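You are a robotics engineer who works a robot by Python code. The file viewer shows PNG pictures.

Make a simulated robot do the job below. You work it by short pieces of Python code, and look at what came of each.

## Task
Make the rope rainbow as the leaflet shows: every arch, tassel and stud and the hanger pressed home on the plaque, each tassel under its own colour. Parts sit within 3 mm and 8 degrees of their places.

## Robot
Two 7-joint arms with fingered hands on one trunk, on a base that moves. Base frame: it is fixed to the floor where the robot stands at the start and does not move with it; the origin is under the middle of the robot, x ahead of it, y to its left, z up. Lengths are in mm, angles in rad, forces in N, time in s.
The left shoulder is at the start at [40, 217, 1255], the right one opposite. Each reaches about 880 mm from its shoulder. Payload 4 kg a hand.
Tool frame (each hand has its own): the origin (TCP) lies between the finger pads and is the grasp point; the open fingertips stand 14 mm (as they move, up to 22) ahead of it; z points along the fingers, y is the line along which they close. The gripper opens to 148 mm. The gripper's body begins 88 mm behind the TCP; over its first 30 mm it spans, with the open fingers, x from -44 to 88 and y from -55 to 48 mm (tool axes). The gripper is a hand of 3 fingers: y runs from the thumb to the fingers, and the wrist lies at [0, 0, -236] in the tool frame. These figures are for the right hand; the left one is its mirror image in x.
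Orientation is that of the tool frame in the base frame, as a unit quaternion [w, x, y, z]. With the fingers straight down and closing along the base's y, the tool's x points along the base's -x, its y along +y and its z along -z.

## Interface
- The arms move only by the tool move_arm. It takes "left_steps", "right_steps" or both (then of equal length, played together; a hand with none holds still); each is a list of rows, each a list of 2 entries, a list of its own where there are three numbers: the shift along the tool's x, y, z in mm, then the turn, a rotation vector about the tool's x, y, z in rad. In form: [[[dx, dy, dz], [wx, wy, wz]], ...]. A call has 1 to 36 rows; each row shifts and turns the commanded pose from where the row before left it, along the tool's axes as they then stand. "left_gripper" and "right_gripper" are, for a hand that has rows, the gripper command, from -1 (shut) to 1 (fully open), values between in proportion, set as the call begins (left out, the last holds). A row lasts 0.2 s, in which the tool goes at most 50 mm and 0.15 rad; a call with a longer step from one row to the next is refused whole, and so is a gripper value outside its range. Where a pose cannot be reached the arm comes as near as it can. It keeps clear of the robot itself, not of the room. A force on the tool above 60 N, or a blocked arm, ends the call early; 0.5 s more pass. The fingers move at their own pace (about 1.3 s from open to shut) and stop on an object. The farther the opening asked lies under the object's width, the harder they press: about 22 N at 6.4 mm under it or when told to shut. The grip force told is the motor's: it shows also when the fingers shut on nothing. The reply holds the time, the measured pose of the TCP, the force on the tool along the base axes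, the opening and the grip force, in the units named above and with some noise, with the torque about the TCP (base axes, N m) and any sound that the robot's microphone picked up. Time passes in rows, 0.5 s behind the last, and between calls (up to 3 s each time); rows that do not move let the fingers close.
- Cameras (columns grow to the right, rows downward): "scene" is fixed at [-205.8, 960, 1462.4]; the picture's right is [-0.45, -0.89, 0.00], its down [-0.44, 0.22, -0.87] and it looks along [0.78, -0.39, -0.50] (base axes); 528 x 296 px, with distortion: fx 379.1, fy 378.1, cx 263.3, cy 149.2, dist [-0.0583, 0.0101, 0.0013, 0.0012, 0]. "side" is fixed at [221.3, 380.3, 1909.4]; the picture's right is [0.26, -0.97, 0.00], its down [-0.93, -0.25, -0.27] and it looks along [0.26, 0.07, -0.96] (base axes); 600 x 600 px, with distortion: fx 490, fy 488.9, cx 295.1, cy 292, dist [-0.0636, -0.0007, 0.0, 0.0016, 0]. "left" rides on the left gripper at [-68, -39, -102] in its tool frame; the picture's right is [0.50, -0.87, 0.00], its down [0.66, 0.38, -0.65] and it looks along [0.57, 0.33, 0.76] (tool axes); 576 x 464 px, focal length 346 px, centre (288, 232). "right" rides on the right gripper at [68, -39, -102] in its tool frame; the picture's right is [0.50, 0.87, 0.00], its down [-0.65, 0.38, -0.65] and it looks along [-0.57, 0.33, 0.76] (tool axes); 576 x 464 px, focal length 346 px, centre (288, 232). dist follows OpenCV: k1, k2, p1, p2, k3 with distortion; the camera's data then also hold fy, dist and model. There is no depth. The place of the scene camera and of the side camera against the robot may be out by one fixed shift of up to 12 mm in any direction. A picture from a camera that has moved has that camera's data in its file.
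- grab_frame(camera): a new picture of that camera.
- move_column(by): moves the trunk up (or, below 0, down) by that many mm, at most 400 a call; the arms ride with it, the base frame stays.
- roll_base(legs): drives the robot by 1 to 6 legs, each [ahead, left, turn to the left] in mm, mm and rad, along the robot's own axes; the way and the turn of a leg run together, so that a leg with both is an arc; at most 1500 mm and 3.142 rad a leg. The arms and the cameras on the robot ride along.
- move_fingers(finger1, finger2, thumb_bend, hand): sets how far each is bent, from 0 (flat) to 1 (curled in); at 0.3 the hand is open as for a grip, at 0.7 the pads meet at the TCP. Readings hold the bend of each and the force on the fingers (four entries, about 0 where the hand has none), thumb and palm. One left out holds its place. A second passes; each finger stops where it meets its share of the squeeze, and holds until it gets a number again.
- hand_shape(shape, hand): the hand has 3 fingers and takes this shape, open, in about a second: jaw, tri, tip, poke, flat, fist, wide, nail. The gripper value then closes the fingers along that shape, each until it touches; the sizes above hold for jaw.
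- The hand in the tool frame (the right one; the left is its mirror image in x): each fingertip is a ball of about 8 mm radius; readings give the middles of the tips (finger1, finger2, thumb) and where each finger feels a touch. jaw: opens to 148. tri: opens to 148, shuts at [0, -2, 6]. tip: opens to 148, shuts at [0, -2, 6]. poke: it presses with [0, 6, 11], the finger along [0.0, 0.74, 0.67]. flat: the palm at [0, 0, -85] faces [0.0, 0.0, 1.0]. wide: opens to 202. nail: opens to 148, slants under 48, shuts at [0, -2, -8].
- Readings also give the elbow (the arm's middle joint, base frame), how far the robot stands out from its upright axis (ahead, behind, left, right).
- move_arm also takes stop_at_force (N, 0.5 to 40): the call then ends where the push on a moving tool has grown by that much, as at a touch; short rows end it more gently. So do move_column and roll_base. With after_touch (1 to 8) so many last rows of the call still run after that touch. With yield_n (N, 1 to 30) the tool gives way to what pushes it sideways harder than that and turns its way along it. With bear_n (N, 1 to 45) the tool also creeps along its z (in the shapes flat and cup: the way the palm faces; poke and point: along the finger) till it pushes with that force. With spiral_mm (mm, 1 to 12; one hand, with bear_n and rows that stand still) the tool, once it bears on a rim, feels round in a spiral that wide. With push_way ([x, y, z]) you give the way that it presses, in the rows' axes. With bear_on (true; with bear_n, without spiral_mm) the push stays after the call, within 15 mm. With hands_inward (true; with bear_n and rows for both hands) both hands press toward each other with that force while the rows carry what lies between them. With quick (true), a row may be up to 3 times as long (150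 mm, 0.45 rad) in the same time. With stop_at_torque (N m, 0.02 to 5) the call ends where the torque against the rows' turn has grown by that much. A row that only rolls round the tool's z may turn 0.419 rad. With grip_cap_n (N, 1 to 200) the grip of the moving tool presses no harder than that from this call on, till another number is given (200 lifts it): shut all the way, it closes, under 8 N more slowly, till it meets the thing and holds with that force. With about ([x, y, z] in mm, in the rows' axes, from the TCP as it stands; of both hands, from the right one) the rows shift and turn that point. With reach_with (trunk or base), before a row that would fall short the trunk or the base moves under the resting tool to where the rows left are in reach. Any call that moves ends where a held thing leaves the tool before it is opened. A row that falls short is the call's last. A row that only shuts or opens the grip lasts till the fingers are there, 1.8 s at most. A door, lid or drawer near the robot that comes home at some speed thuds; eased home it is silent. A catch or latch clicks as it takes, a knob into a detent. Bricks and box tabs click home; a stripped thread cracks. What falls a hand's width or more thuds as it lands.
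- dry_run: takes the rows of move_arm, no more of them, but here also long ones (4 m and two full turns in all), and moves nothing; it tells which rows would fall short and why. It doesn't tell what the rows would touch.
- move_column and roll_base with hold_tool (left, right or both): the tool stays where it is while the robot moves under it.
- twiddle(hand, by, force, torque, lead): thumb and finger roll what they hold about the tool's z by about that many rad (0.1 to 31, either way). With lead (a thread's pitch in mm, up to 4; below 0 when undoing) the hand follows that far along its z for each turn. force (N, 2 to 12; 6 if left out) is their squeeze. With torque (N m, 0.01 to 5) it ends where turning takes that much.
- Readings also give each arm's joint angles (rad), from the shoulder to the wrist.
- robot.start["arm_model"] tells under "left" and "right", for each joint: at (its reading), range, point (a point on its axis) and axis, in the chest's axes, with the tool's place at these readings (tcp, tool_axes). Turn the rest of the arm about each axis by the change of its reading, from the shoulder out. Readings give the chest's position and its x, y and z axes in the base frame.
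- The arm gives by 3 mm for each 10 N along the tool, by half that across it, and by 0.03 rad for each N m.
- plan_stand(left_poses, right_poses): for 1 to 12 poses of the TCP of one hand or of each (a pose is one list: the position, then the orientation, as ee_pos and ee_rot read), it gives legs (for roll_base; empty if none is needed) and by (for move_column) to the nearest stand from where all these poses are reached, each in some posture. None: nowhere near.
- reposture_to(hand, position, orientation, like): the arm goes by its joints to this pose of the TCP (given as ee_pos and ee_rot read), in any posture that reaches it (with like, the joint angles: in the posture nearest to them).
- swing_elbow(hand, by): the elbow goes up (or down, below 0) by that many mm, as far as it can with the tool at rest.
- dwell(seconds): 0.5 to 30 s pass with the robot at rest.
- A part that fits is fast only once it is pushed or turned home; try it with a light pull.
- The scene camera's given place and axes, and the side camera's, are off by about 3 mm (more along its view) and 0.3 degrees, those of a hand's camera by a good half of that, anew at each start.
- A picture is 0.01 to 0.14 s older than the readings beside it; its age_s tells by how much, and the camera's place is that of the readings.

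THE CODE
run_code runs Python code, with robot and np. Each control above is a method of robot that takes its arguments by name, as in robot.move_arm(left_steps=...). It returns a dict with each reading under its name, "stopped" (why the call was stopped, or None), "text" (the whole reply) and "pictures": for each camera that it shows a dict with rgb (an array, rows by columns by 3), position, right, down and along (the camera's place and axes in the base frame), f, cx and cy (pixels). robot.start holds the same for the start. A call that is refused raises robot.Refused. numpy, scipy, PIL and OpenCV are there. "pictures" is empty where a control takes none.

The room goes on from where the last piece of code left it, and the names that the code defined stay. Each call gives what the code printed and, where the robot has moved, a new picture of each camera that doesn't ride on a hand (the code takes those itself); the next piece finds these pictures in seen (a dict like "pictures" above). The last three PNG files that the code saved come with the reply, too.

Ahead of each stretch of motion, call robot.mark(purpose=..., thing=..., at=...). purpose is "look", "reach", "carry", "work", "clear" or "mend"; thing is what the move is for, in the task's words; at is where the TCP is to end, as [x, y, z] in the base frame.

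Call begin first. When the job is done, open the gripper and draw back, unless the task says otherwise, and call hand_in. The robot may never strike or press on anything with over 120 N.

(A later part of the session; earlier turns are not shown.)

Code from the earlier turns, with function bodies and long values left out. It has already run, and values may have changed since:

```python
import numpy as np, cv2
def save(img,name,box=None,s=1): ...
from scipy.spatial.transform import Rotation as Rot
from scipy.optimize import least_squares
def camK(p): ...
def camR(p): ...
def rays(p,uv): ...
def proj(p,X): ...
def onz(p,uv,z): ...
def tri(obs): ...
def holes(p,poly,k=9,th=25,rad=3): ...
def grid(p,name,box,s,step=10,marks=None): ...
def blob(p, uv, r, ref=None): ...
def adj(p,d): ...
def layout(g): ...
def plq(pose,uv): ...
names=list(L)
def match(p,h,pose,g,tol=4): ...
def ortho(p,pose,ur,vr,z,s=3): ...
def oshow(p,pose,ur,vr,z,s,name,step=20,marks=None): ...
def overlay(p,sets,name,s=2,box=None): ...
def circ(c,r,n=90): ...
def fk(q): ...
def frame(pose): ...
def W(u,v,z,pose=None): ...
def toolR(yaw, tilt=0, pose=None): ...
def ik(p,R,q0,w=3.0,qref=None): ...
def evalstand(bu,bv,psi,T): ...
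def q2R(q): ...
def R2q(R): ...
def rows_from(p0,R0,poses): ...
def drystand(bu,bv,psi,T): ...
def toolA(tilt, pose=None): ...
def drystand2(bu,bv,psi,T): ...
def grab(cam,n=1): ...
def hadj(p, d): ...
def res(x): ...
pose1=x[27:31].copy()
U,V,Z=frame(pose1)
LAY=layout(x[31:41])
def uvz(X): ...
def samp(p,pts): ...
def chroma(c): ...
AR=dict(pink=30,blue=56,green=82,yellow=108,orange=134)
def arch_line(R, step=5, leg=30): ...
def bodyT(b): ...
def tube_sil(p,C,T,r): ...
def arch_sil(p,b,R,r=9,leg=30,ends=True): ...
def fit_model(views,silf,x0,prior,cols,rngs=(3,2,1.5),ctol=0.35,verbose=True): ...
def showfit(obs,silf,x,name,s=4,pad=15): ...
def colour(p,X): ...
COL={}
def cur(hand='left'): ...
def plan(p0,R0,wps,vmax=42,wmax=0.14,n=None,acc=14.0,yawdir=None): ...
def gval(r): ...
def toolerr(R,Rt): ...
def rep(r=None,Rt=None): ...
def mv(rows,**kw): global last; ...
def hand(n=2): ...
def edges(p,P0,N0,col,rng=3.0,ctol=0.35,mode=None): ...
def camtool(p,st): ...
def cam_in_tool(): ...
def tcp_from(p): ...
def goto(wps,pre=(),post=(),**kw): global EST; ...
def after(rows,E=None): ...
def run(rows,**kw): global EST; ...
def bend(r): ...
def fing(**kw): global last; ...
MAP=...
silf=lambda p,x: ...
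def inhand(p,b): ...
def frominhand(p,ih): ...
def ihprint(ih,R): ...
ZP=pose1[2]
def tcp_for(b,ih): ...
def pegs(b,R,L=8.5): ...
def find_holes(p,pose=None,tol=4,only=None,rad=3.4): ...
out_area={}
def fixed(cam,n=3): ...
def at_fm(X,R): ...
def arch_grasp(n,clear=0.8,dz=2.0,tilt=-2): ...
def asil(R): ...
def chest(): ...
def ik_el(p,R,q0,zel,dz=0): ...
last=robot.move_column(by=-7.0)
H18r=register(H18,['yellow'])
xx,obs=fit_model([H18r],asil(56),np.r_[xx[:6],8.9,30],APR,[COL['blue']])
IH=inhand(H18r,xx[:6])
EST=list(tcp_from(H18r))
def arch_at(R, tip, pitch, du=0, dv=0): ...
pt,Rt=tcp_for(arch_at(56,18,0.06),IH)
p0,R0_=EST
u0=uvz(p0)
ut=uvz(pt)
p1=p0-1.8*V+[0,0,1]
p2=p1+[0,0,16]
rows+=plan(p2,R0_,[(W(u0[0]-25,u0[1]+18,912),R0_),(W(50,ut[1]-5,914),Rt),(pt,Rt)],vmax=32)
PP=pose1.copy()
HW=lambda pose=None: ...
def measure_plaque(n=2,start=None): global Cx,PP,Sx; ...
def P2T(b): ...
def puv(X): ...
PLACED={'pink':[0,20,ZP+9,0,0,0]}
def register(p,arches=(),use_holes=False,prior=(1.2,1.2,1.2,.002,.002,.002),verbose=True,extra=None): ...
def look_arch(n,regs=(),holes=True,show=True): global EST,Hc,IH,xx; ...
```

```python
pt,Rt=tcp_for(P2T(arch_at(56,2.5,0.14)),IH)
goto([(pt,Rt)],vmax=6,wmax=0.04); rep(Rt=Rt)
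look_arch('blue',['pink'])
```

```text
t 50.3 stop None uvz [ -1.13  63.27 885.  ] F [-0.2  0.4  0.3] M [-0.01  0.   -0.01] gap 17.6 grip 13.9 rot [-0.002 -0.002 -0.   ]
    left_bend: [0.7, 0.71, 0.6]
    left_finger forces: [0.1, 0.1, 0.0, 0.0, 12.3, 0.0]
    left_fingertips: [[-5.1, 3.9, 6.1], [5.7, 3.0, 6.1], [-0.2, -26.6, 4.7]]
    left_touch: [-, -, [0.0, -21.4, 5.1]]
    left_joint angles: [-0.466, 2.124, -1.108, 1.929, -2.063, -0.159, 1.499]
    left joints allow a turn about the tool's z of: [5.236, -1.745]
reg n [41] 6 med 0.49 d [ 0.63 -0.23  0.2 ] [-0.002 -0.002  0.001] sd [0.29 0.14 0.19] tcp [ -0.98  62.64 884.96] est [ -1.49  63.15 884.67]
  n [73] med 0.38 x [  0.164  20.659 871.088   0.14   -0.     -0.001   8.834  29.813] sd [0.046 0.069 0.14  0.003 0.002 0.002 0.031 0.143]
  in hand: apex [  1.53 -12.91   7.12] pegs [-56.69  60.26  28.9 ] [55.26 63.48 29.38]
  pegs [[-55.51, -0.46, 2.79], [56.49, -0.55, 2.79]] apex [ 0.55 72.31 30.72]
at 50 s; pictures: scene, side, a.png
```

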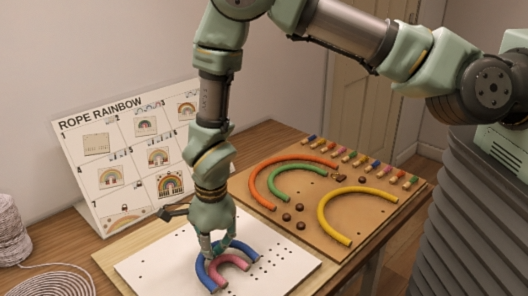

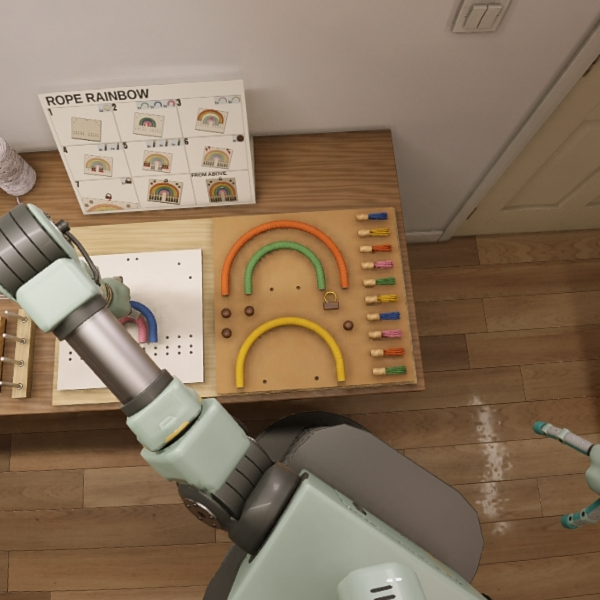

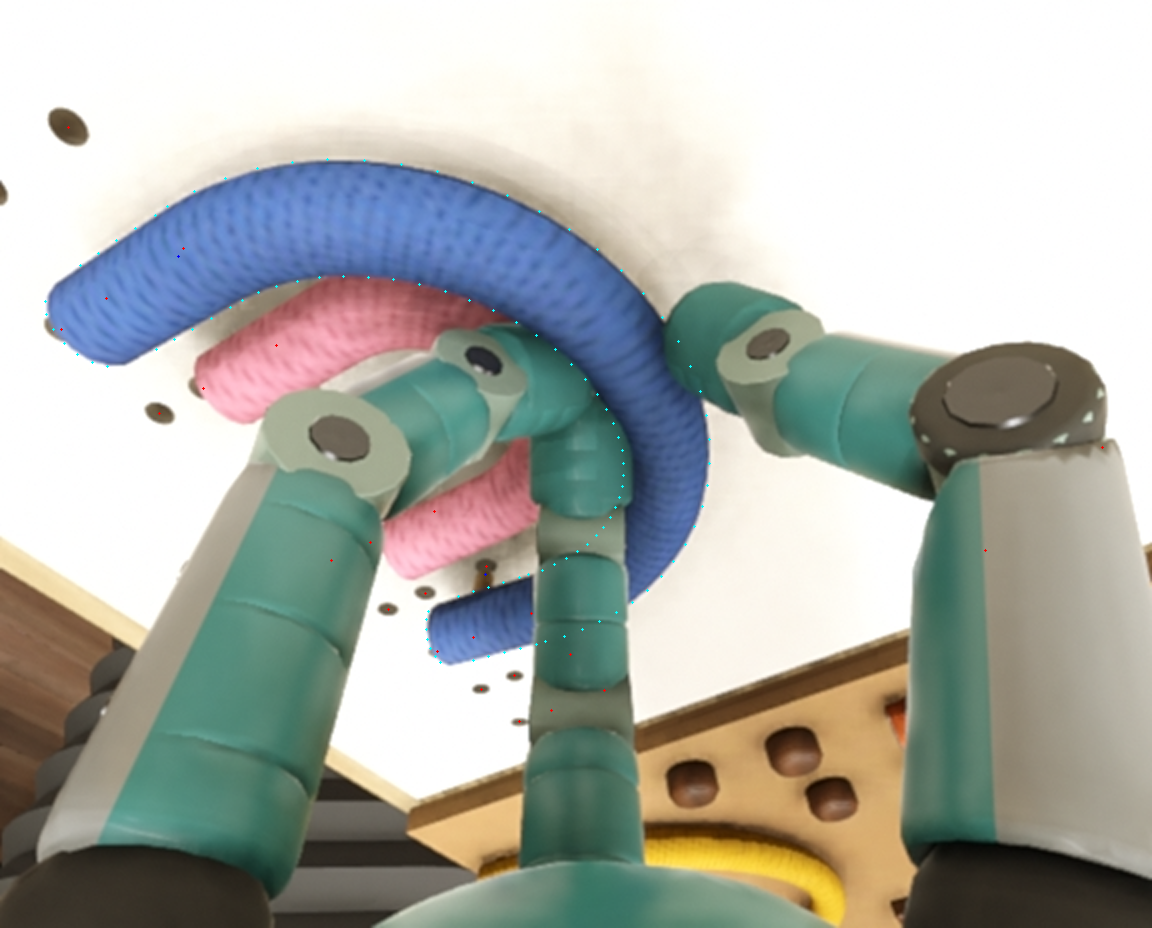

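```python
pt,Rt=tcp_for(P2T(arch_at(56,-4.5,0.14,0,0.4)),IH)
goto([(pt,Rt)],n=4,stop_at_force=3); rep(Rt=Rt)
look_arch('blue',['pink'])
```

```text
t 51.5 stop None uvz [ -1.97  64.83 877.  ] F [-0.1 -1.1  2.1] M [-0.05  0.01  0.  ] gap 17.5 grip 13.5 rot [-0.002  0.002 -0.001]
    left_bend: [0.71, 0.71, 0.6]
    left_finger forces: [0.1, 0.0, 0.0, 0.0, 12.7, 0.1]
    left_fingertips: [[-5.1, 3.9, 6.1], [5.7, 3.0, 6.1], [-0.2, -26.6, 4.7]]
    left_touch: [-, -, [1.1, -21.1, 4.8]]
    left_joint angles: [-0.48, 2.107, -1.093, 1.913, -2.063, -0.15, 1.494]
    left joints allow a turn about the tool's z of: [5.236, -1.745]
reg n [44] 5 med 0.47 d [-0.25  0.22  1.67] [-0.001 -0.003  0.001] sd [0.26 0.14 0.19] tcp [ -2.32  64.14 878.24] est [ -1.51  63.54 877.67]
  n [73] med 0.33 x [ -1.043  22.052 865.518   0.119  -0.013  -0.      8.831  29.764] sd [0.044 0.067 0.133 0.003 0.002 0.002 0.031 0.137]
  in hand: apex [  1.58 -12.96   7.1 ] pegs [-56.19  60.72  28.36] [55.76 63.76 27.01]
  pegs [[-56.45, 0.5, -3.15], [55.54, 0.45, -1.68]] apex [-0.76 73.85 24.01]
at 52 s; pictures: scene, side, a.png
```

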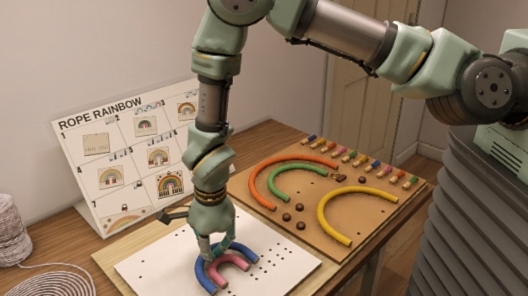

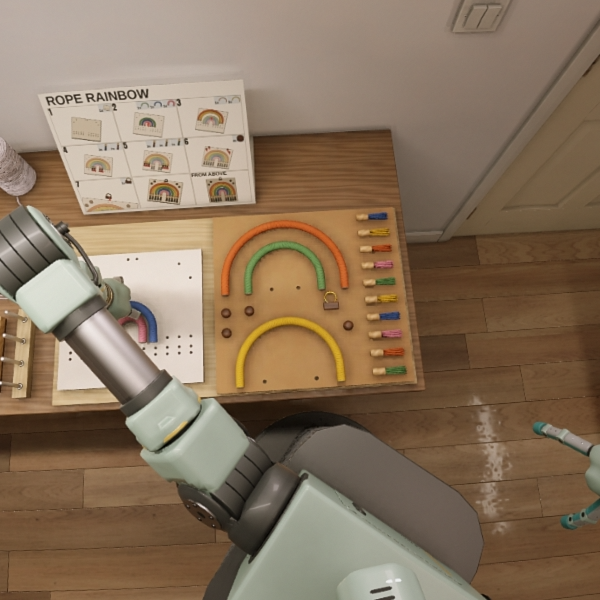

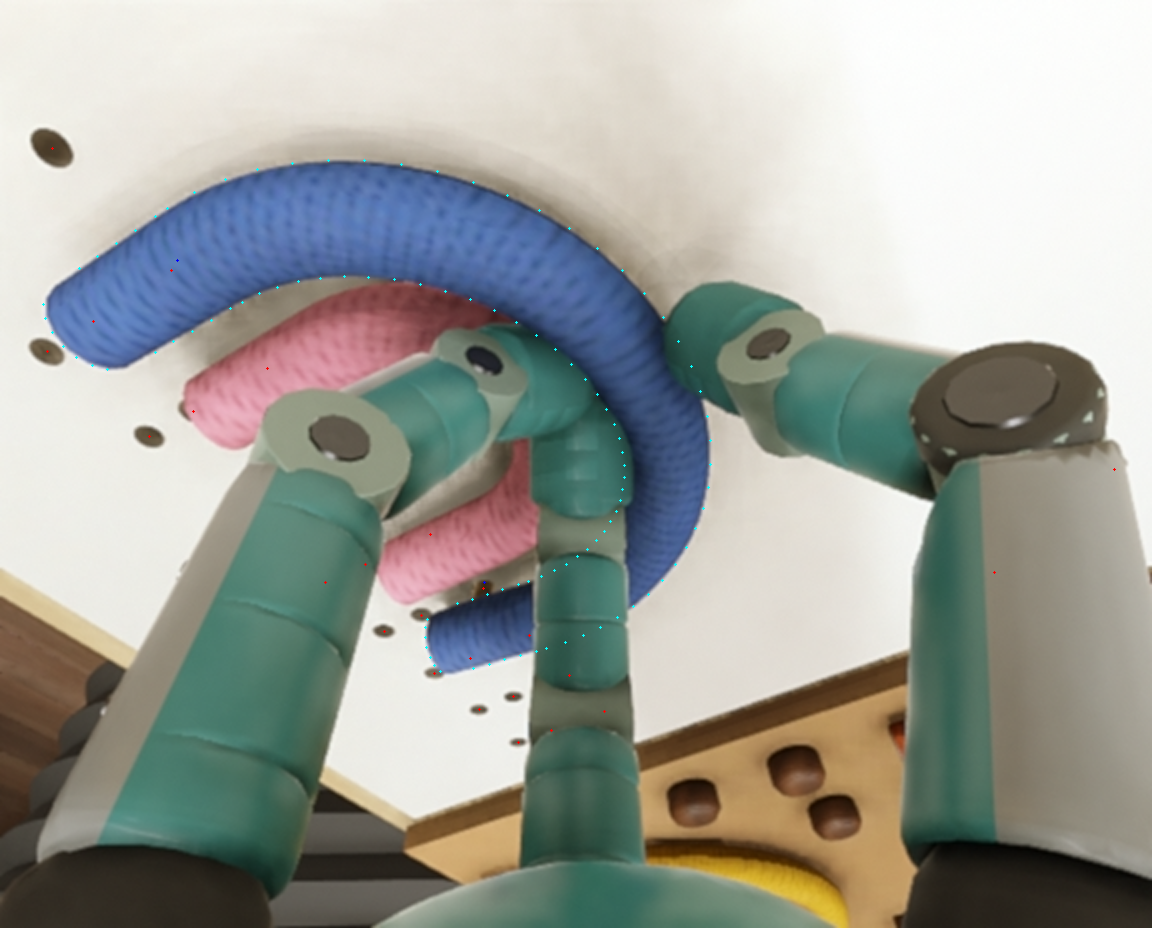

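```python
pt,Rt=tcp_for(P2T(arch_at(56,-4.6,0.15,0,0.1)),IH)
goto([(pt,Rt)],n=3,stop_at_force=3); rep(Rt=Rt)
look_arch('blue',['pink'])
```

```text
t 52.6 stop None uvz [ -1.59  64.38 876.5 ] F [-1.2  0.4  2. ] M [-0.01 -0.01  0.04] gap 17.6 grip 14.0 rot [-0.004 -0.007 -0.   ]
    left_bend: [0.71, 0.71, 0.59]
    left_finger forces: [0.0, 0.1, 0.1, 0.1, 13.2, 0.1]
    left_fingertips: [[-5.7, 3.0, 6.2], [5.1, 1.9, 6.0], [-0.2, -26.6, 4.7]]
    left_touch: [-, -, [1.2, -20.5, 5.0]]
    left_joint angles: [-0.344, 2.075, -1.145, 1.937, -2.075, -0.045, 1.408]
    left joints allow a turn about the tool's z of: [5.061, -1.92]
reg n [44] 6 med 0.49 d [1.36 0.23 0.21] [-0.    -0.001  0.001] sd [0.24 0.14 0.18] tcp [ -1.99  63.67 877.73] est [ -1.47  62.73 877.89]
  n [73] med 0.41 x [ -0.87   22.057 865.44    0.12   -0.009  -0.      8.835  29.745] sd [0.043 0.065 0.141 0.003 0.002 0.002 0.031 0.136]
  in hand: apex [  1.51 -13.28   7.04] pegs [-56.2   60.97  26.4 ] [55.75 63.96 24.69]
  pegs [[-56.35, 0.53, -3.02], [55.64, 0.46, -1.98]] apex [-0.55 73.86 23.96]
at 53 s; pictures: scene, side, a.png
```

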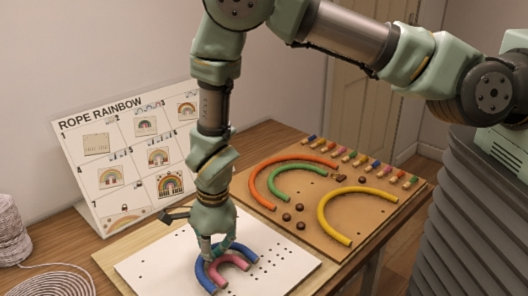

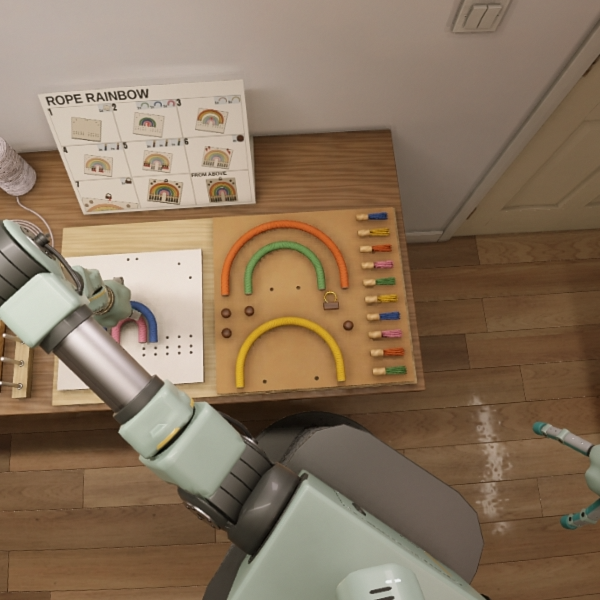

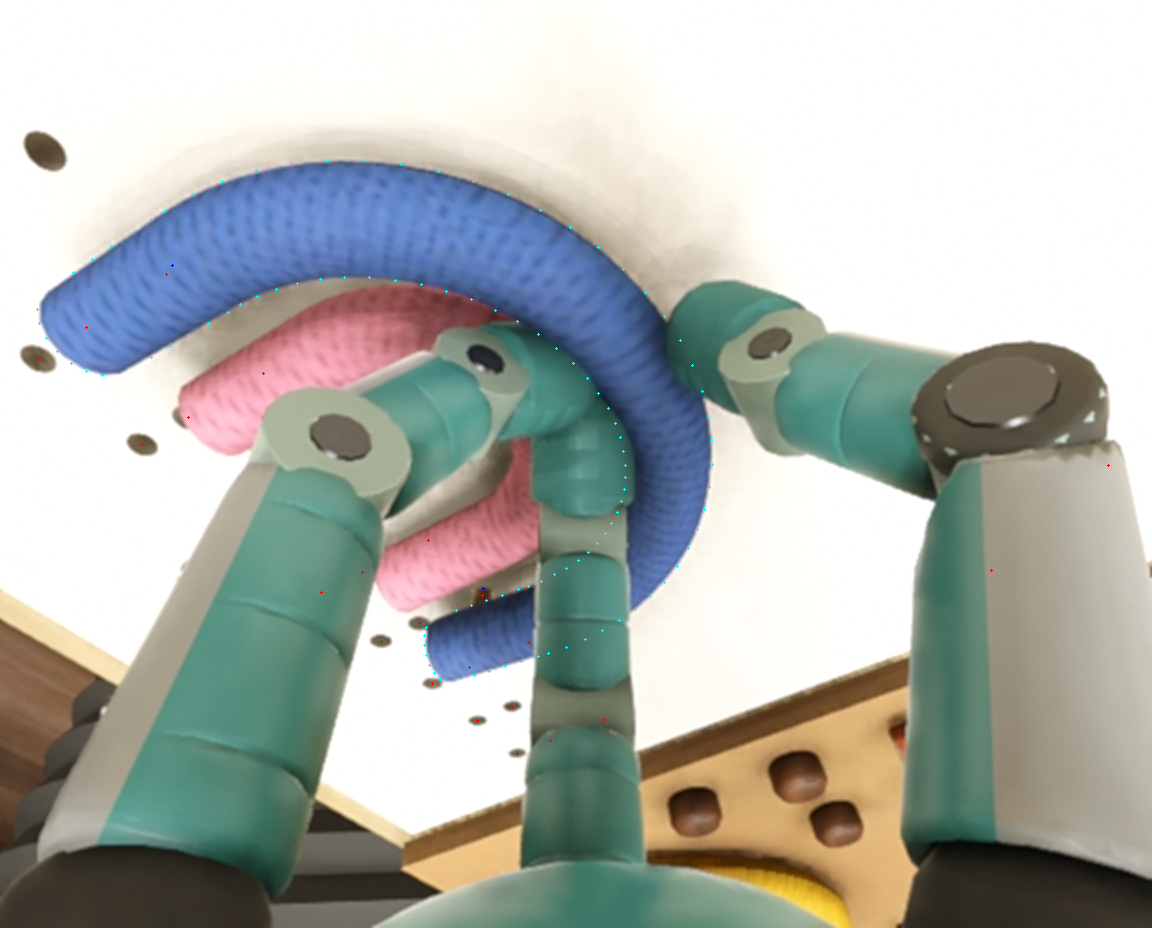

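```python
fing(finger1=0.695,finger2=0.695,thumb_bend=0.55); rep()
IH=inhand(Hc,P2T(np.array([0,20,ZP+11,0,0,0.])))
look_arch('blue',['pink'])
```

```text
t 53.8 stop None uvz [ -1.59  65.01 878.5 ] F [-1.1  2.8  4.4] M [ 0.    0.01 -0.02] gap 25.8 grip 3.1 
    left_mean force: [1.5, 0.89, 2.77]
    left_bend: [0.68, 0.69, 0.55]
    left_finger forces: [3.2, 2.4, 0.0, 0.0, 0.0, 0.2]
    left_fingertips: [[-9.8, 6.2, 5.8], [8.3, 4.5, 5.5], [0.5, -33.7, 5.4]]
    left_touch: [[-5.8, 8.8, 15.0], [5.2, 7.7, 15.1], -]
    left_joint angles: [-0.342, 2.077, -1.145, 1.937, -2.075, -0.047, 1.408]
reg n [45] 8 med 0.5 d [ 0.03 -1.08 -0.29] [-0.001 -0.001  0.   ] sd [0.24 0.13 0.19] tcp [ -1.28  65.24 878.95] est [ -1.99  63.67 877.73]
  n [82] med 0.25 x [ -0.786  23.76  857.13   -0.003   0.003  -0.001   8.83   29.72 ] sd [0.044 0.044 0.163 0.003 0.002 0.002 0.025 0.132]
  in hand: apex [  1.   -12.01  23.44] pegs [-57.02  63.94  32.5 ] [54.93 66.94 32.13]
  pegs [[-56.51, -0.05, -8.34], [55.49, -0.13, -8.64]] apex [-0.41 75.96  8.79]
at 54 s; pictures: scene, side, a.png
```

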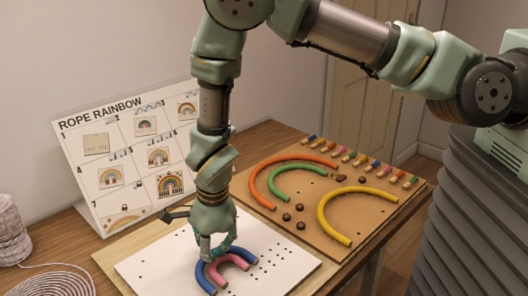

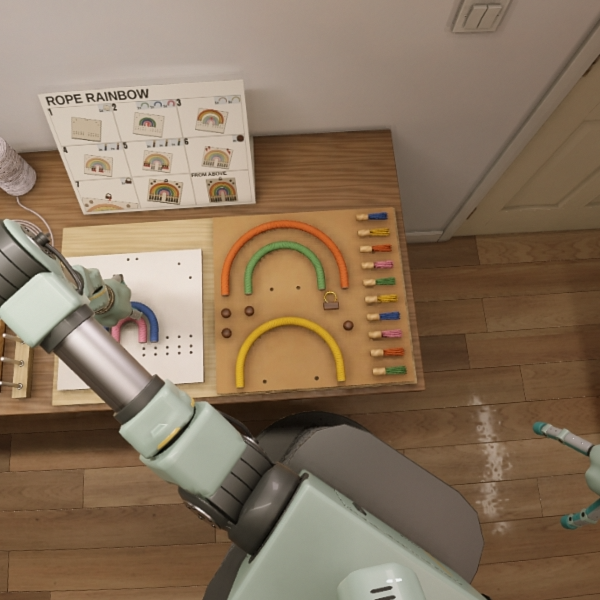

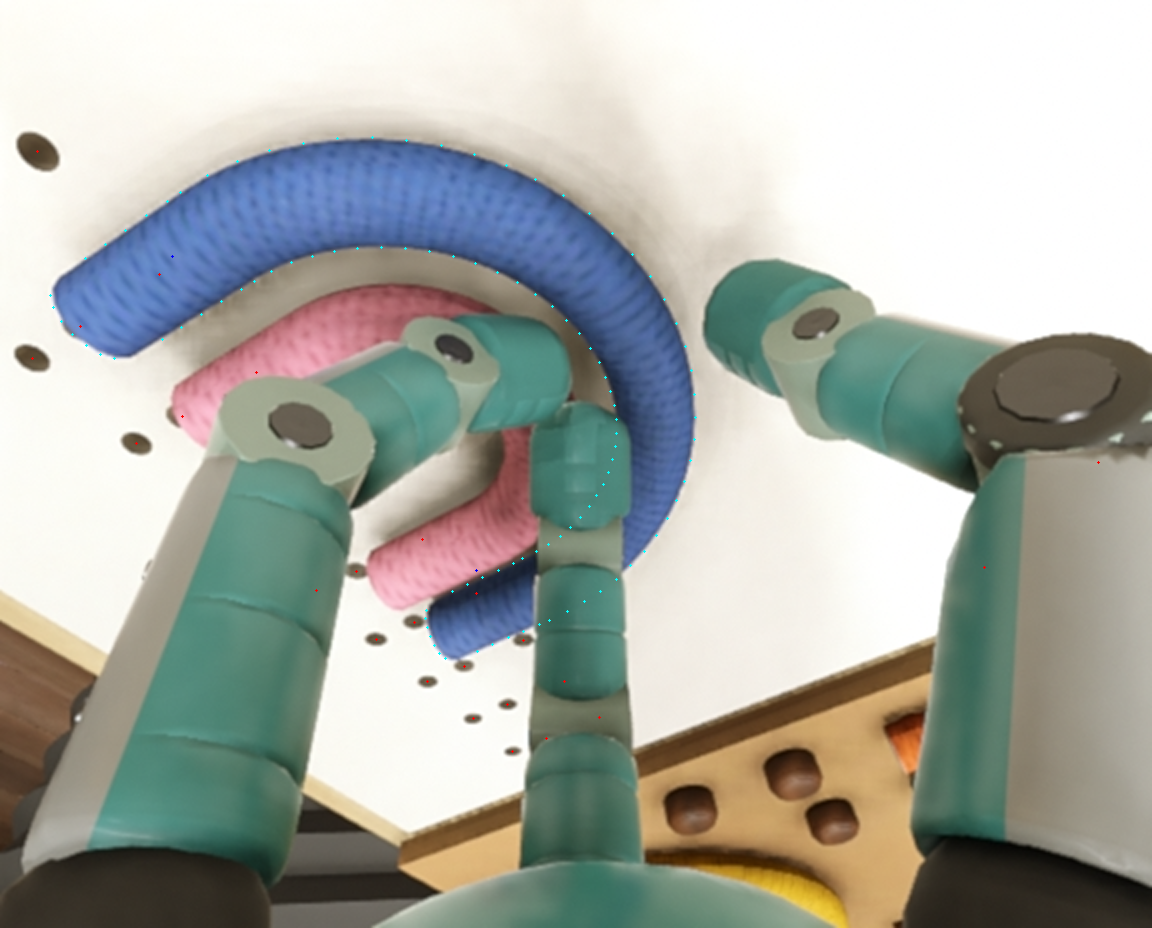

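```python
def PW(u,v,z): return plq([PP[0],PP[1],z,PP[3]],[u,v])[0]
Rk=EST[1]; p1,_=at_fm(PW(0,75.4,ZP+26+3),Rk)
robot.mark(purpose='work',thing='blue arch',at=(p1-[0,0,5]).round().tolist())
goto([(EST[0]+[0,0,4.5]+3*V,Rk),(p1,Rk)],vmax=10); 
goto([(p1-[0,0,9],Rk)],n=5,stop_at_force=8); rep()
```

```text
t 56.6 stop stopped in row 5 (left hand): the force on the tool changed by as much as was asked; the commanded pose now lies on the row's line, as far along as the tool got uvz [ -1.25  79.27 880.3 ] F [-1.3 -0.5  4.8] M [-0.02  0.02  0.  ] gap 25.6 grip 2.9 
    left_bend: [0.69, 0.69, 0.54]
    left_finger forces: [2.2, 3.5, 0.0, 0.0, 0.0, 0.0]
    left_fingertips: [[-7.5, 4.2, 5.9], [8.8, 3.6, 5.9], [-0.2, -36.0, 5.4]]
    left_touch: [[-5.9, 5.1, 16.3], [6.7, 5.4, 15.4], -]
    left_joint angles: [-0.49, 2.112, -1.063, 1.894, -2.03, -0.14, 1.471]
    left joints allow a turn about the tool's z of: [5.236, -1.745]
    heard: snap
    stopped in row 5 (left hand): the force on the tool changed by as much as was asked; the commanded pose now lies on the row's line, as far along as the tool got
at 57 s; pictures: scene, side
```

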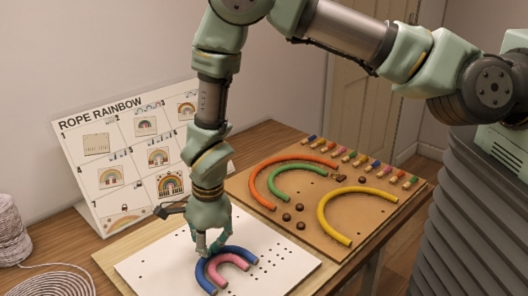

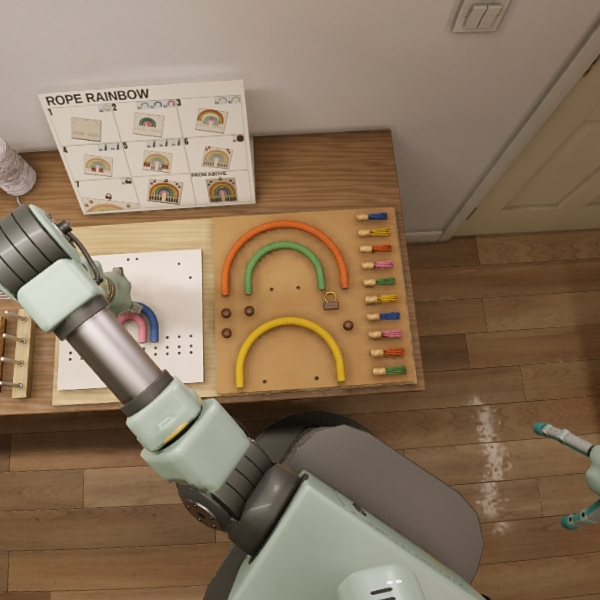

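```python
PLACED['blue']=[0,20,ZP+9,0,0,0]
Hc=register(hand(1),['pink','blue'],use_holes=True); EST=list(tcp_from(Hc))
def dry(rows):
    t=robot.dry_run(left_steps=rows)['text'].split('\n')[0]; return t
def transit(E,pg,Rg,hover=24,up=12,top=None,vmax=42):
    p0,R0=E; u0=uvz(p0); ug=uvz(pg); d=ug[:2]-u0[:2]; L=np.linalg.norm(d); d/=L
    top=top or max(u0[2]+up+10,ug[2]+hover+14)
    a=u0[:2]+d*min(30,L/4); b=ug[:2]-d*min(40,L/4)
    Ra=R0@Rot.from_rotvec(0.08*Rot.from_matrix(R0.T@Rg).as_rotvec()).as_matrix(); Rb=R0@Rot.from_rotvec(0.92*Rot.from_matrix(R0.T@Rg).as_rotvec()).as_matrix()
    return plan(p0,R0,[(p0+[0,0,up],R0),(W(*a,top),Ra),(W(*b,top),Rb),(pg+[0,0,hover],Rg)],vmax=vmax)
for n in('green','yellow','orange'):
    pg,Rg=arch_grasp(n); rows=transit(EST,pg,Rg); E=after(rows)
    print(n,len(rows),dry(rows+plan(E[0],E[1],[(pg,Rg)],vmax=10)))
```

```text
reg n [45, 76] 6 med 0.34 d [-0.02  0.71  0.11] [-0.002 -0.001 -0.001] sd [0.18 0.09 0.07] tcp [ -1.12  79.08 880.69] est [ -1.25  79.27 880.3 ]
green 10 left hand would fall short: row 7, 8, 9 (row 7: joint 2, 5 at its end (1 is at the shoulder); short by 32.0 mm and 0.017 rad; another posture of the arm reaches the last pose; with reach_with the robot looks for a place from which the rows are in reach)
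yellow 10 every row is in reach
orange 11 left hand would fall short: row 8, 9, 10 (row 8: joint 2, 5, 7 at its end (1 is at the shoulder); short by 43.0 mm and 0.017 rad; another posture of the arm reaches the last pose; with reach_with the robot looks for a place from which the rows are in reach)
at 57 s; pictures: scene, side
```

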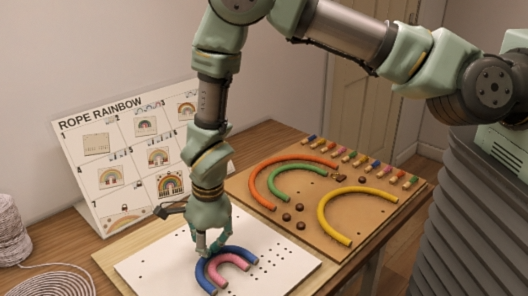

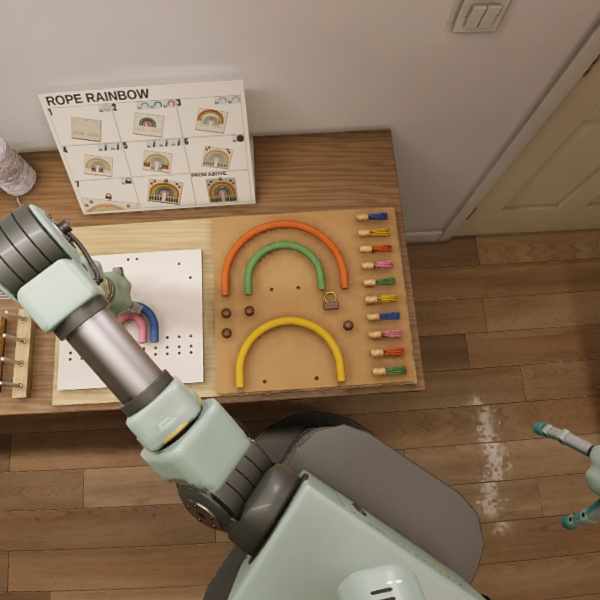

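```python
q=np.array(last['left_joint angles']); print(q,fk(q)[2][3])
for zel in(90,80,70,60,50,40,30,20,10,0,-20,-40,-60,-80):
    q,e,el=ik_el(EST[0]+[0,0,25],toolR(270,2),q,zel); print(zel,q.round(2),round(e,1),el.round())
for nm,(p,R) in dict(green=arch_grasp('green'),yellow=arch_grasp('yellow'),orange=arch_grasp('orange'),tnear=(W(536,-100,862),toolR(270,-5)),tfar=(W(536,260,862),toolR(270,5)),tR=(W(134,-29,868),toolR(180,-12)),tL=(W(-134,-29,868),toolR(180,12))).items():
    q=np.array([1.6,1.0,-2.2,1.8,-1.9,1.3,0.5]); print(nm)
    for zel in(10,-30,-70):
        q,e,el=ik_el(p,R,q,zel); print('  ',zel,q.round(2),round(e,1),el.round())
```

```text
[-0.49   2.112 -1.063  1.894 -2.03  -0.14   1.471] [126.154 540.088 141.83 ]
90 [-1.17  2.43 -1.08  1.85 -1.42 -0.92  1.58] 0.0 [ 199.   82. 1336.]
80 [-1.22  2.45 -1.1   1.85 -1.37 -0.98  1.59] 0.0 [ 208.   85. 1326.]
70 [-1.27  2.46 -1.11  1.85 -1.33 -1.04  1.61] 0.0 [ 217.   88. 1316.]
60 [-1.31  2.48 -1.12  1.85 -1.28 -1.1   1.62] 0.0 [ 224.   91. 1306.]
50 [-1.35  2.5  -1.13  1.85 -1.24 -1.16  1.64] 0.0 [ 231.   93. 1296.]
40 [-1.39  2.51 -1.15  1.85 -1.2  -1.21  1.66] 0.0 [ 237.   95. 1286.]
30 [-1.43  2.53 -1.16  1.85 -1.16 -1.27  1.68] 0.0 [ 243.   96. 1276.]
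20 [-1.47  2.54 -1.17  1.85 -1.12 -1.32  1.7 ] 0.0 [ 248.   97. 1266.]
10 [-1.51  2.55 -1.19  1.85 -1.08 -1.37  1.72] 0.0 [ 253.   97. 1256.]
0 [-1.54  2.56 -1.2   1.85 -1.04 -1.42  1.75] 0.0 [ 257.   97. 1246.]
-20 [-1.61  2.59 -1.23  1.85 -0.96 -1.53  1.8 ] 0.0 [ 264.   96. 1226.]
-40 [-1.68  2.61 -1.26  1.85 -0.88 -1.63  1.86] 0.0 [ 270.   94. 1206.]
-60 [-1.75  2.62 -1.29  1.85 -0.8  -1.73  1.92] 0.0 [ 274.   91. 1186.]
-80 [-1.82  2.64 -1.32  1.85 -0.71 -1.83  1.98] 0.0 [ 277.   87. 1166.]
green
   10 [ 1.7   1.02 -2.3   1.58 -1.76  1.14  0.84] 0.0 [ 148.   81. 1256.]
   -30 [ 1.45  1.09 -1.9   1.58 -1.98  1.36  0.77] 0.0 [ 127.   72. 1216.]
   -70 [ 1.17  1.1  -1.48  1.58 -2.19  1.57  0.68] 0.0 [ 116.   61. 1176.]
yellow
   10 [ 1.73  1.09 -2.4   2.26 -2.27  1.17  1.58] 0.0 [ 123.   72. 1256.]
   -30 [ 1.45  1.17 -2.03  2.26 -2.35  1.38  1.44] 0.0 [  97.   59. 1216.]
   -70 [ 1.1   1.21 -1.59  2.26 -2.43  1.58  1.29] 0.0 [  80.   43. 1176.]
orange
   10 [ 1.69  0.92 -2.35  1.32 -1.55  1.12  0.6 ] 0.0 [ 181.   89. 1256.]
   -30 [ 1.47  1.   -1.94  1.32 -1.86  1.35  0.57] 0.0 [ 157.   82. 1216.]
   -70 [ 1.22  1.02 -1.51  1.32 -2.12  1.57  0.49] 0.0 [ 145.   72. 1176.]
tnear
   10 [ 1.65  0.41 -2.24  2.14 -2.11  1.09  2.12] 0.0 [ 370.   79. 1255.]
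   -30 [ 1.52  0.48 -2.07  2.14 -2.21  1.3   2.  ] 0.0 [ 344.   85. 1215.]
   -70 [ 1.38  0.54 -1.88  2.14 -2.31  1.5   1.87] 0.0 [ 323.   84. 1175.]
tfar
   10 [ 1.67  0.38 -2.6   0.96 -1.13  0.97  0.69] 0.0 [ 372.   79. 1255.]
   -30 [ 1.52  0.51 -2.1   0.96 -1.7   1.24  0.74] 0.0 [ 334.   88. 1215.]
   -70 [ 1.36  0.56 -1.68  0.96 -2.1   1.48  0.66] 0.0 [ 317.   85. 1175.]
tR
   10 [ 0.95  1.71 -1.73  2.43 -2.59  1.47 -0.46] 0.0 [ -45.  -62. 1256.]
   -30 [ 1.75  1.79 -2.4   2.43 -2.66  1.67 -0.65] 0.0 [ -62.  -92. 1216.]
   -70 [ 2.06  1.9  -2.6   2.43 -2.75  1.88 -0.84] 0.0 [ -70. -119. 1176.]
tL
   10 [ 1.45  2.23 -2.12  1.46 -1.47  1.18 -2.23] 0.0 [-109. -247. 1257.]
   -30 [ 1.65  2.3  -2.07  1.46 -1.75  1.39 -2.24] 0.0 [-108. -271. 1217.]
   -70 [ 1.82  2.36 -2.    1.46 -1.99  1.61 -2.3 ] 0.0 [-102. -285. 1177.]
at 57 s; pictures: none, as the robot has not moved
```

```python
c,A=chest(); pg,Rg=arch_grasp('green')
for zs in(930,950):
    q0,e,el=ik_el(W(0,79,zs),EST[1],np.array(last['left_joint angles']),150)
    q1,e,el=ik_el(W(*uvz(pg)[:2],zs),Rg,np.array([1.3,1.1,-1.7,1.6,-2.1,1.45,0.72]),-50)
    print(q0.round(2),q1.round(2))
    for s in np.linspace(0,1,11):
        t,R_,pts=fk(q0+(q1-q0)*s); print(round(s,1),uvz(c+A@t).round(),(A@R_[:,2]@np.c_[U,V,Z]).round(2),uvz(c+A@pts[3]).round())
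```

```text
[-0.87  2.37 -1.12  1.94 -1.54 -0.66  1.44] [ 1.24  1.15 -1.37  1.66 -2.25  1.8   0.6 ]
0.0 [ -0.  79. 930.] [-0.01  0.11 -0.99] [ 159.   51. 1396.]
0.1 [-29.  79. 920.] [-0.05  0.15 -0.99] [ 101.   23. 1406.]
0.2 [-42.  75. 898.] [-0.08  0.15 -0.99] [  50.   -6. 1396.]
0.3 [-37.  72. 869.] [-0.08  0.13 -0.99] [  10.  -29. 1371.]
0.4 [-13.  75. 837.] [-0.07  0.1  -0.99] [ -18.  -43. 1333.]
0.5 [ 28.  85. 811.] [-0.04  0.06 -1.  ] [ -31.  -47. 1290.]
0.6 [ 83. 102. 797.] [-0.02  0.02 -1.  ] [ -28.  -39. 1248.]
0.7 [147. 125. 800.] [ 0.01 -0.02 -1.  ] [ -10.  -21. 1212.]
0.8 [216. 150. 823.] [ 0.02 -0.04 -1.  ] [  20.    4. 1190.]
0.9 [284. 173. 867.] [ 0.01 -0.05 -1.  ] [  60.   33. 1183.]
1.0 [346. 189. 930.] [-0.   -0.03 -1.  ] [ 105.   60. 1196.]
[-0.93  2.44 -1.19  1.95 -1.49 -0.81  1.5 ] [ 1.22  1.15 -1.28  1.68 -2.29  1.9   0.55]
0.0 [ -0.  79. 950.] [-0.01  0.11 -0.99] [ 185.   58. 1396.]
0.1 [-33.  78. 939.] [-0.06  0.15 -0.99] [ 123.   30. 1412.]
0.2 [-49.  73. 916.] [-0.09  0.16 -0.98] [  67.    0. 1407.]
0.3 [-47.  69. 883.] [-0.09  0.14 -0.99] [  21.  -25. 1384.]
0.4 [-25.  72. 849.] [-0.08  0.11 -0.99] [ -12.  -42. 1347.]
0.5 [ 16.  83. 821.] [-0.06  0.06 -1.  ] [ -30.  -48. 1303.]
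0.6 [ 72. 102. 806.] [-0.04  0.03 -1.  ] [ -30.  -41. 1258.]
0.7 [138. 127. 809.] [-0.02 -0.01 -1.  ] [ -14.  -24. 1219.]
0.8 [209. 153. 834.] [-0.   -0.03 -1.  ] [  16.    1. 1193.]
0.9 [280. 175. 882.] [ 0.   -0.04 -1.  ] [  57.   31. 1185.]
1.0 [346. 189. 950.] [-0.   -0.03 -1.  ] [ 104.   59. 1196.]
at 57 s; pictures: none, as the robot has not moved
```

```python
robot.mark(purpose='reach',thing='green arch',at=pg.round().tolist())
goto([(EST[0]+[0,0,62],EST[1])],vmax=30); rep()
ph=W(*uvz(pg)[:2],940)
q1,e,el=ik_el(ph,Rg,np.array([1.3,1.1,-1.7,1.6,-2.1,1.45,0.72]),-30); print(q1)
try:
    last=robot.reposture_to(hand='left',position=ph.tolist(),orientation=[float(a) for a in R2q(Rg)],like=q1.tolist()); rep(Rt=Rg); EST=[ph,Rg]
except robot.Refused as ex: print('refused',ex)
```

```text
t 57.6 stop stopped in row 3 (left hand): the held thing left the tool; the commanded pose is now the measured one uvz [ -0.33  79.17 894.9 ] F [ 0.3 -0.3 -0.6] M [-0.   -0.03 -0.02] gap 26.7 grip 0.1 
    left_bend: [0.69, 0.69, 0.54]
    left_finger forces: [0.0, 0.1, 0.1, 0.0, 0.0, 0.1]
    left_fingertips: [[-7.7, 5.0, 5.5], [8.2, 4.9, 5.3], [-0.2, -36.0, 5.4]]
    left_joint angles: [-0.499, 2.161, -1.091, 1.916, -1.988, -0.194, 1.471]
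    left joints allow a turn about the tool's z of: [5.236, -1.571]
    stopped in row 3 (left hand): the held thing left the tool; the commanded pose is now the measured one
[ 1.374  1.16  -1.532  1.678 -2.17   1.748  0.633]
t 62.0 stop None uvz [347.45 188.16 939.7 ] F [-0.2 -0.2  0.8] M [-0.01  0.04 -0.01] gap 27.8 grip 0.1 rot [-0.002  0.003  0.001]
    left_bend: [0.66, 0.69, 0.54]
    left_finger forces: [0.0, 0.0, 0.0, 0.0, 0.1, 0.0]
    left_fingertips: [[-13.5, 4.3, 7.4], [8.2, 4.9, 5.3], [-0.2, -36.0, 5.4]]
    left_joint angles: [1.354, 1.168, -1.501, 1.698, -2.187, 1.768, 0.637]
at 62 s; pictures: scene, side
```

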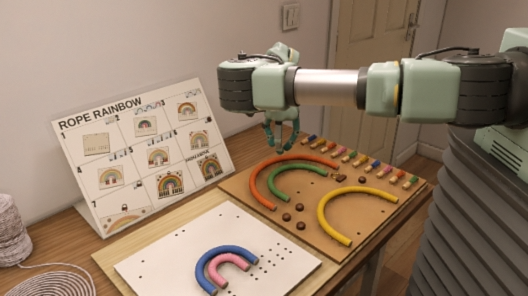

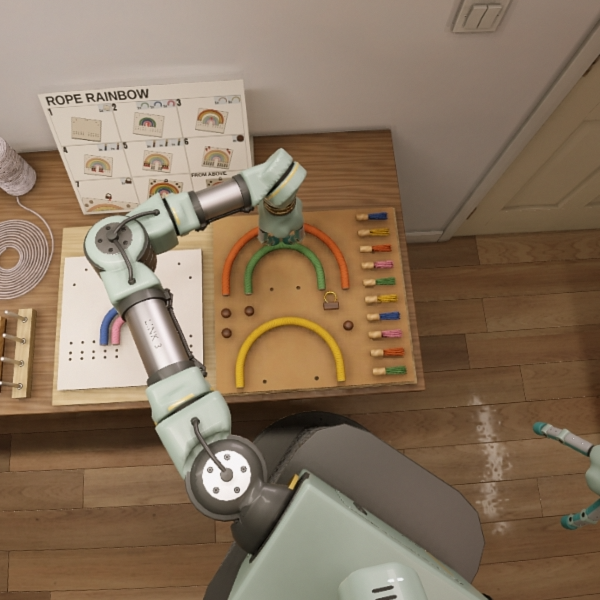

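```python
print(last['text'])
measure_plaque(3)
oshow(Sx,pose1,(-200,640),(-160,330),851,1.8,'a.png',40)
Hc=register(hand(2),['green','orange']); overlay(Hc,[(arch_sil(Hc,MAP[n],AR[n])[0],(0,255,255)) for n in('green','orange','yellow')],'b.png',2)
overlay(Cx,[(arch_sil(Cx,P2T(np.array(PLACED[n],float)),AR[n])[0],(0,255,255)) for n in PLACED]+[(arch_sil(Cx,MAP[n],AR[n])[0],(0,255,255)) for n in('green','orange','yellow')],'c.png',4,(90,120,440,296))
```

```text
clock: 62.0
left_ee_pos: [589.8, 501.9, 939.7]
left_ee_rot: [0.014, 0.814, -0.581, -0.012]
left_contact_force: [-0.2, 0.1, 0.8]
left_moment: [0.04, 0.02, -0.01]
left_finger_gap: 27.8
left_grip_force: 0.1
left_shape: fingers
left_bend: [0.66, 0.69, 0.54]
left_finger forces: [0.0, 0.0, 0.0, 0.0, 0.1, 0.0]
left_fingertips: [[-13.5, 4.3, 7.4], [8.2, 4.9, 5.3], [-0.2, -36.0, 5.4]]
left_joint angles: [1.354, 1.168, -1.501, 1.698, -2.187, 1.768, 0.637]
left_elbow: [389.6, 696.0, 1212.1]
right_ee_pos: [271.8, -75.9, 1114.6]
right_ee_rot: [0.0, -0.233, 0.973, 0.001]
right_contact_force: [1.0, -0.3, 0.2]
right_moment: [0.02, 0.01, -0.01]
right_finger_gap: 147.9
right_grip_force: 0.0
right_shape: jaw
right_bend: [0.3, 0.3, 0.3]
right_finger forces: [0.0, 0.0, 0.0, 0.0, 0.0, 0.1]
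right_fingertips: [[71.0, 41.3, 5.7], [-71.4, 40.4, 6.9], [0.4, -81.5, 6.4]]
right_joint angles: [1.902, 0.955, -1.559, 2.358, -1.897, 1.998, 1.532]
right_elbow: [112.9, -309.7, 1326.2]
trunk travel left (down, up): [-417.0, 89.0]
robot x, y, heading: [20.3, 244.9, -0.324]
stands out: [523.0, 276.0, 608.0, 560.0]
chest position: [27.8, 247.0, 1247.9]
chest axes: [[0.9482, -0.3177, -0.0037], [0.3177, 0.9482, -0.0006], [0.0037, -0.0006, 1.0]]
plaque n [18, 18] rms 0.08 uv [-0.366  3.832] yaw -0.0002
reg n [107, 20] 0 med 0.49 d [-0.14  0.76  0.47] [-0.001  0.004  0.   ] sd [0.36 0.31 0.25] tcp [347.01 188.2  939.8 ] est [346.5  188.82 940.  ]
at 62 s; pictures: a.png, b.png, c.png
```

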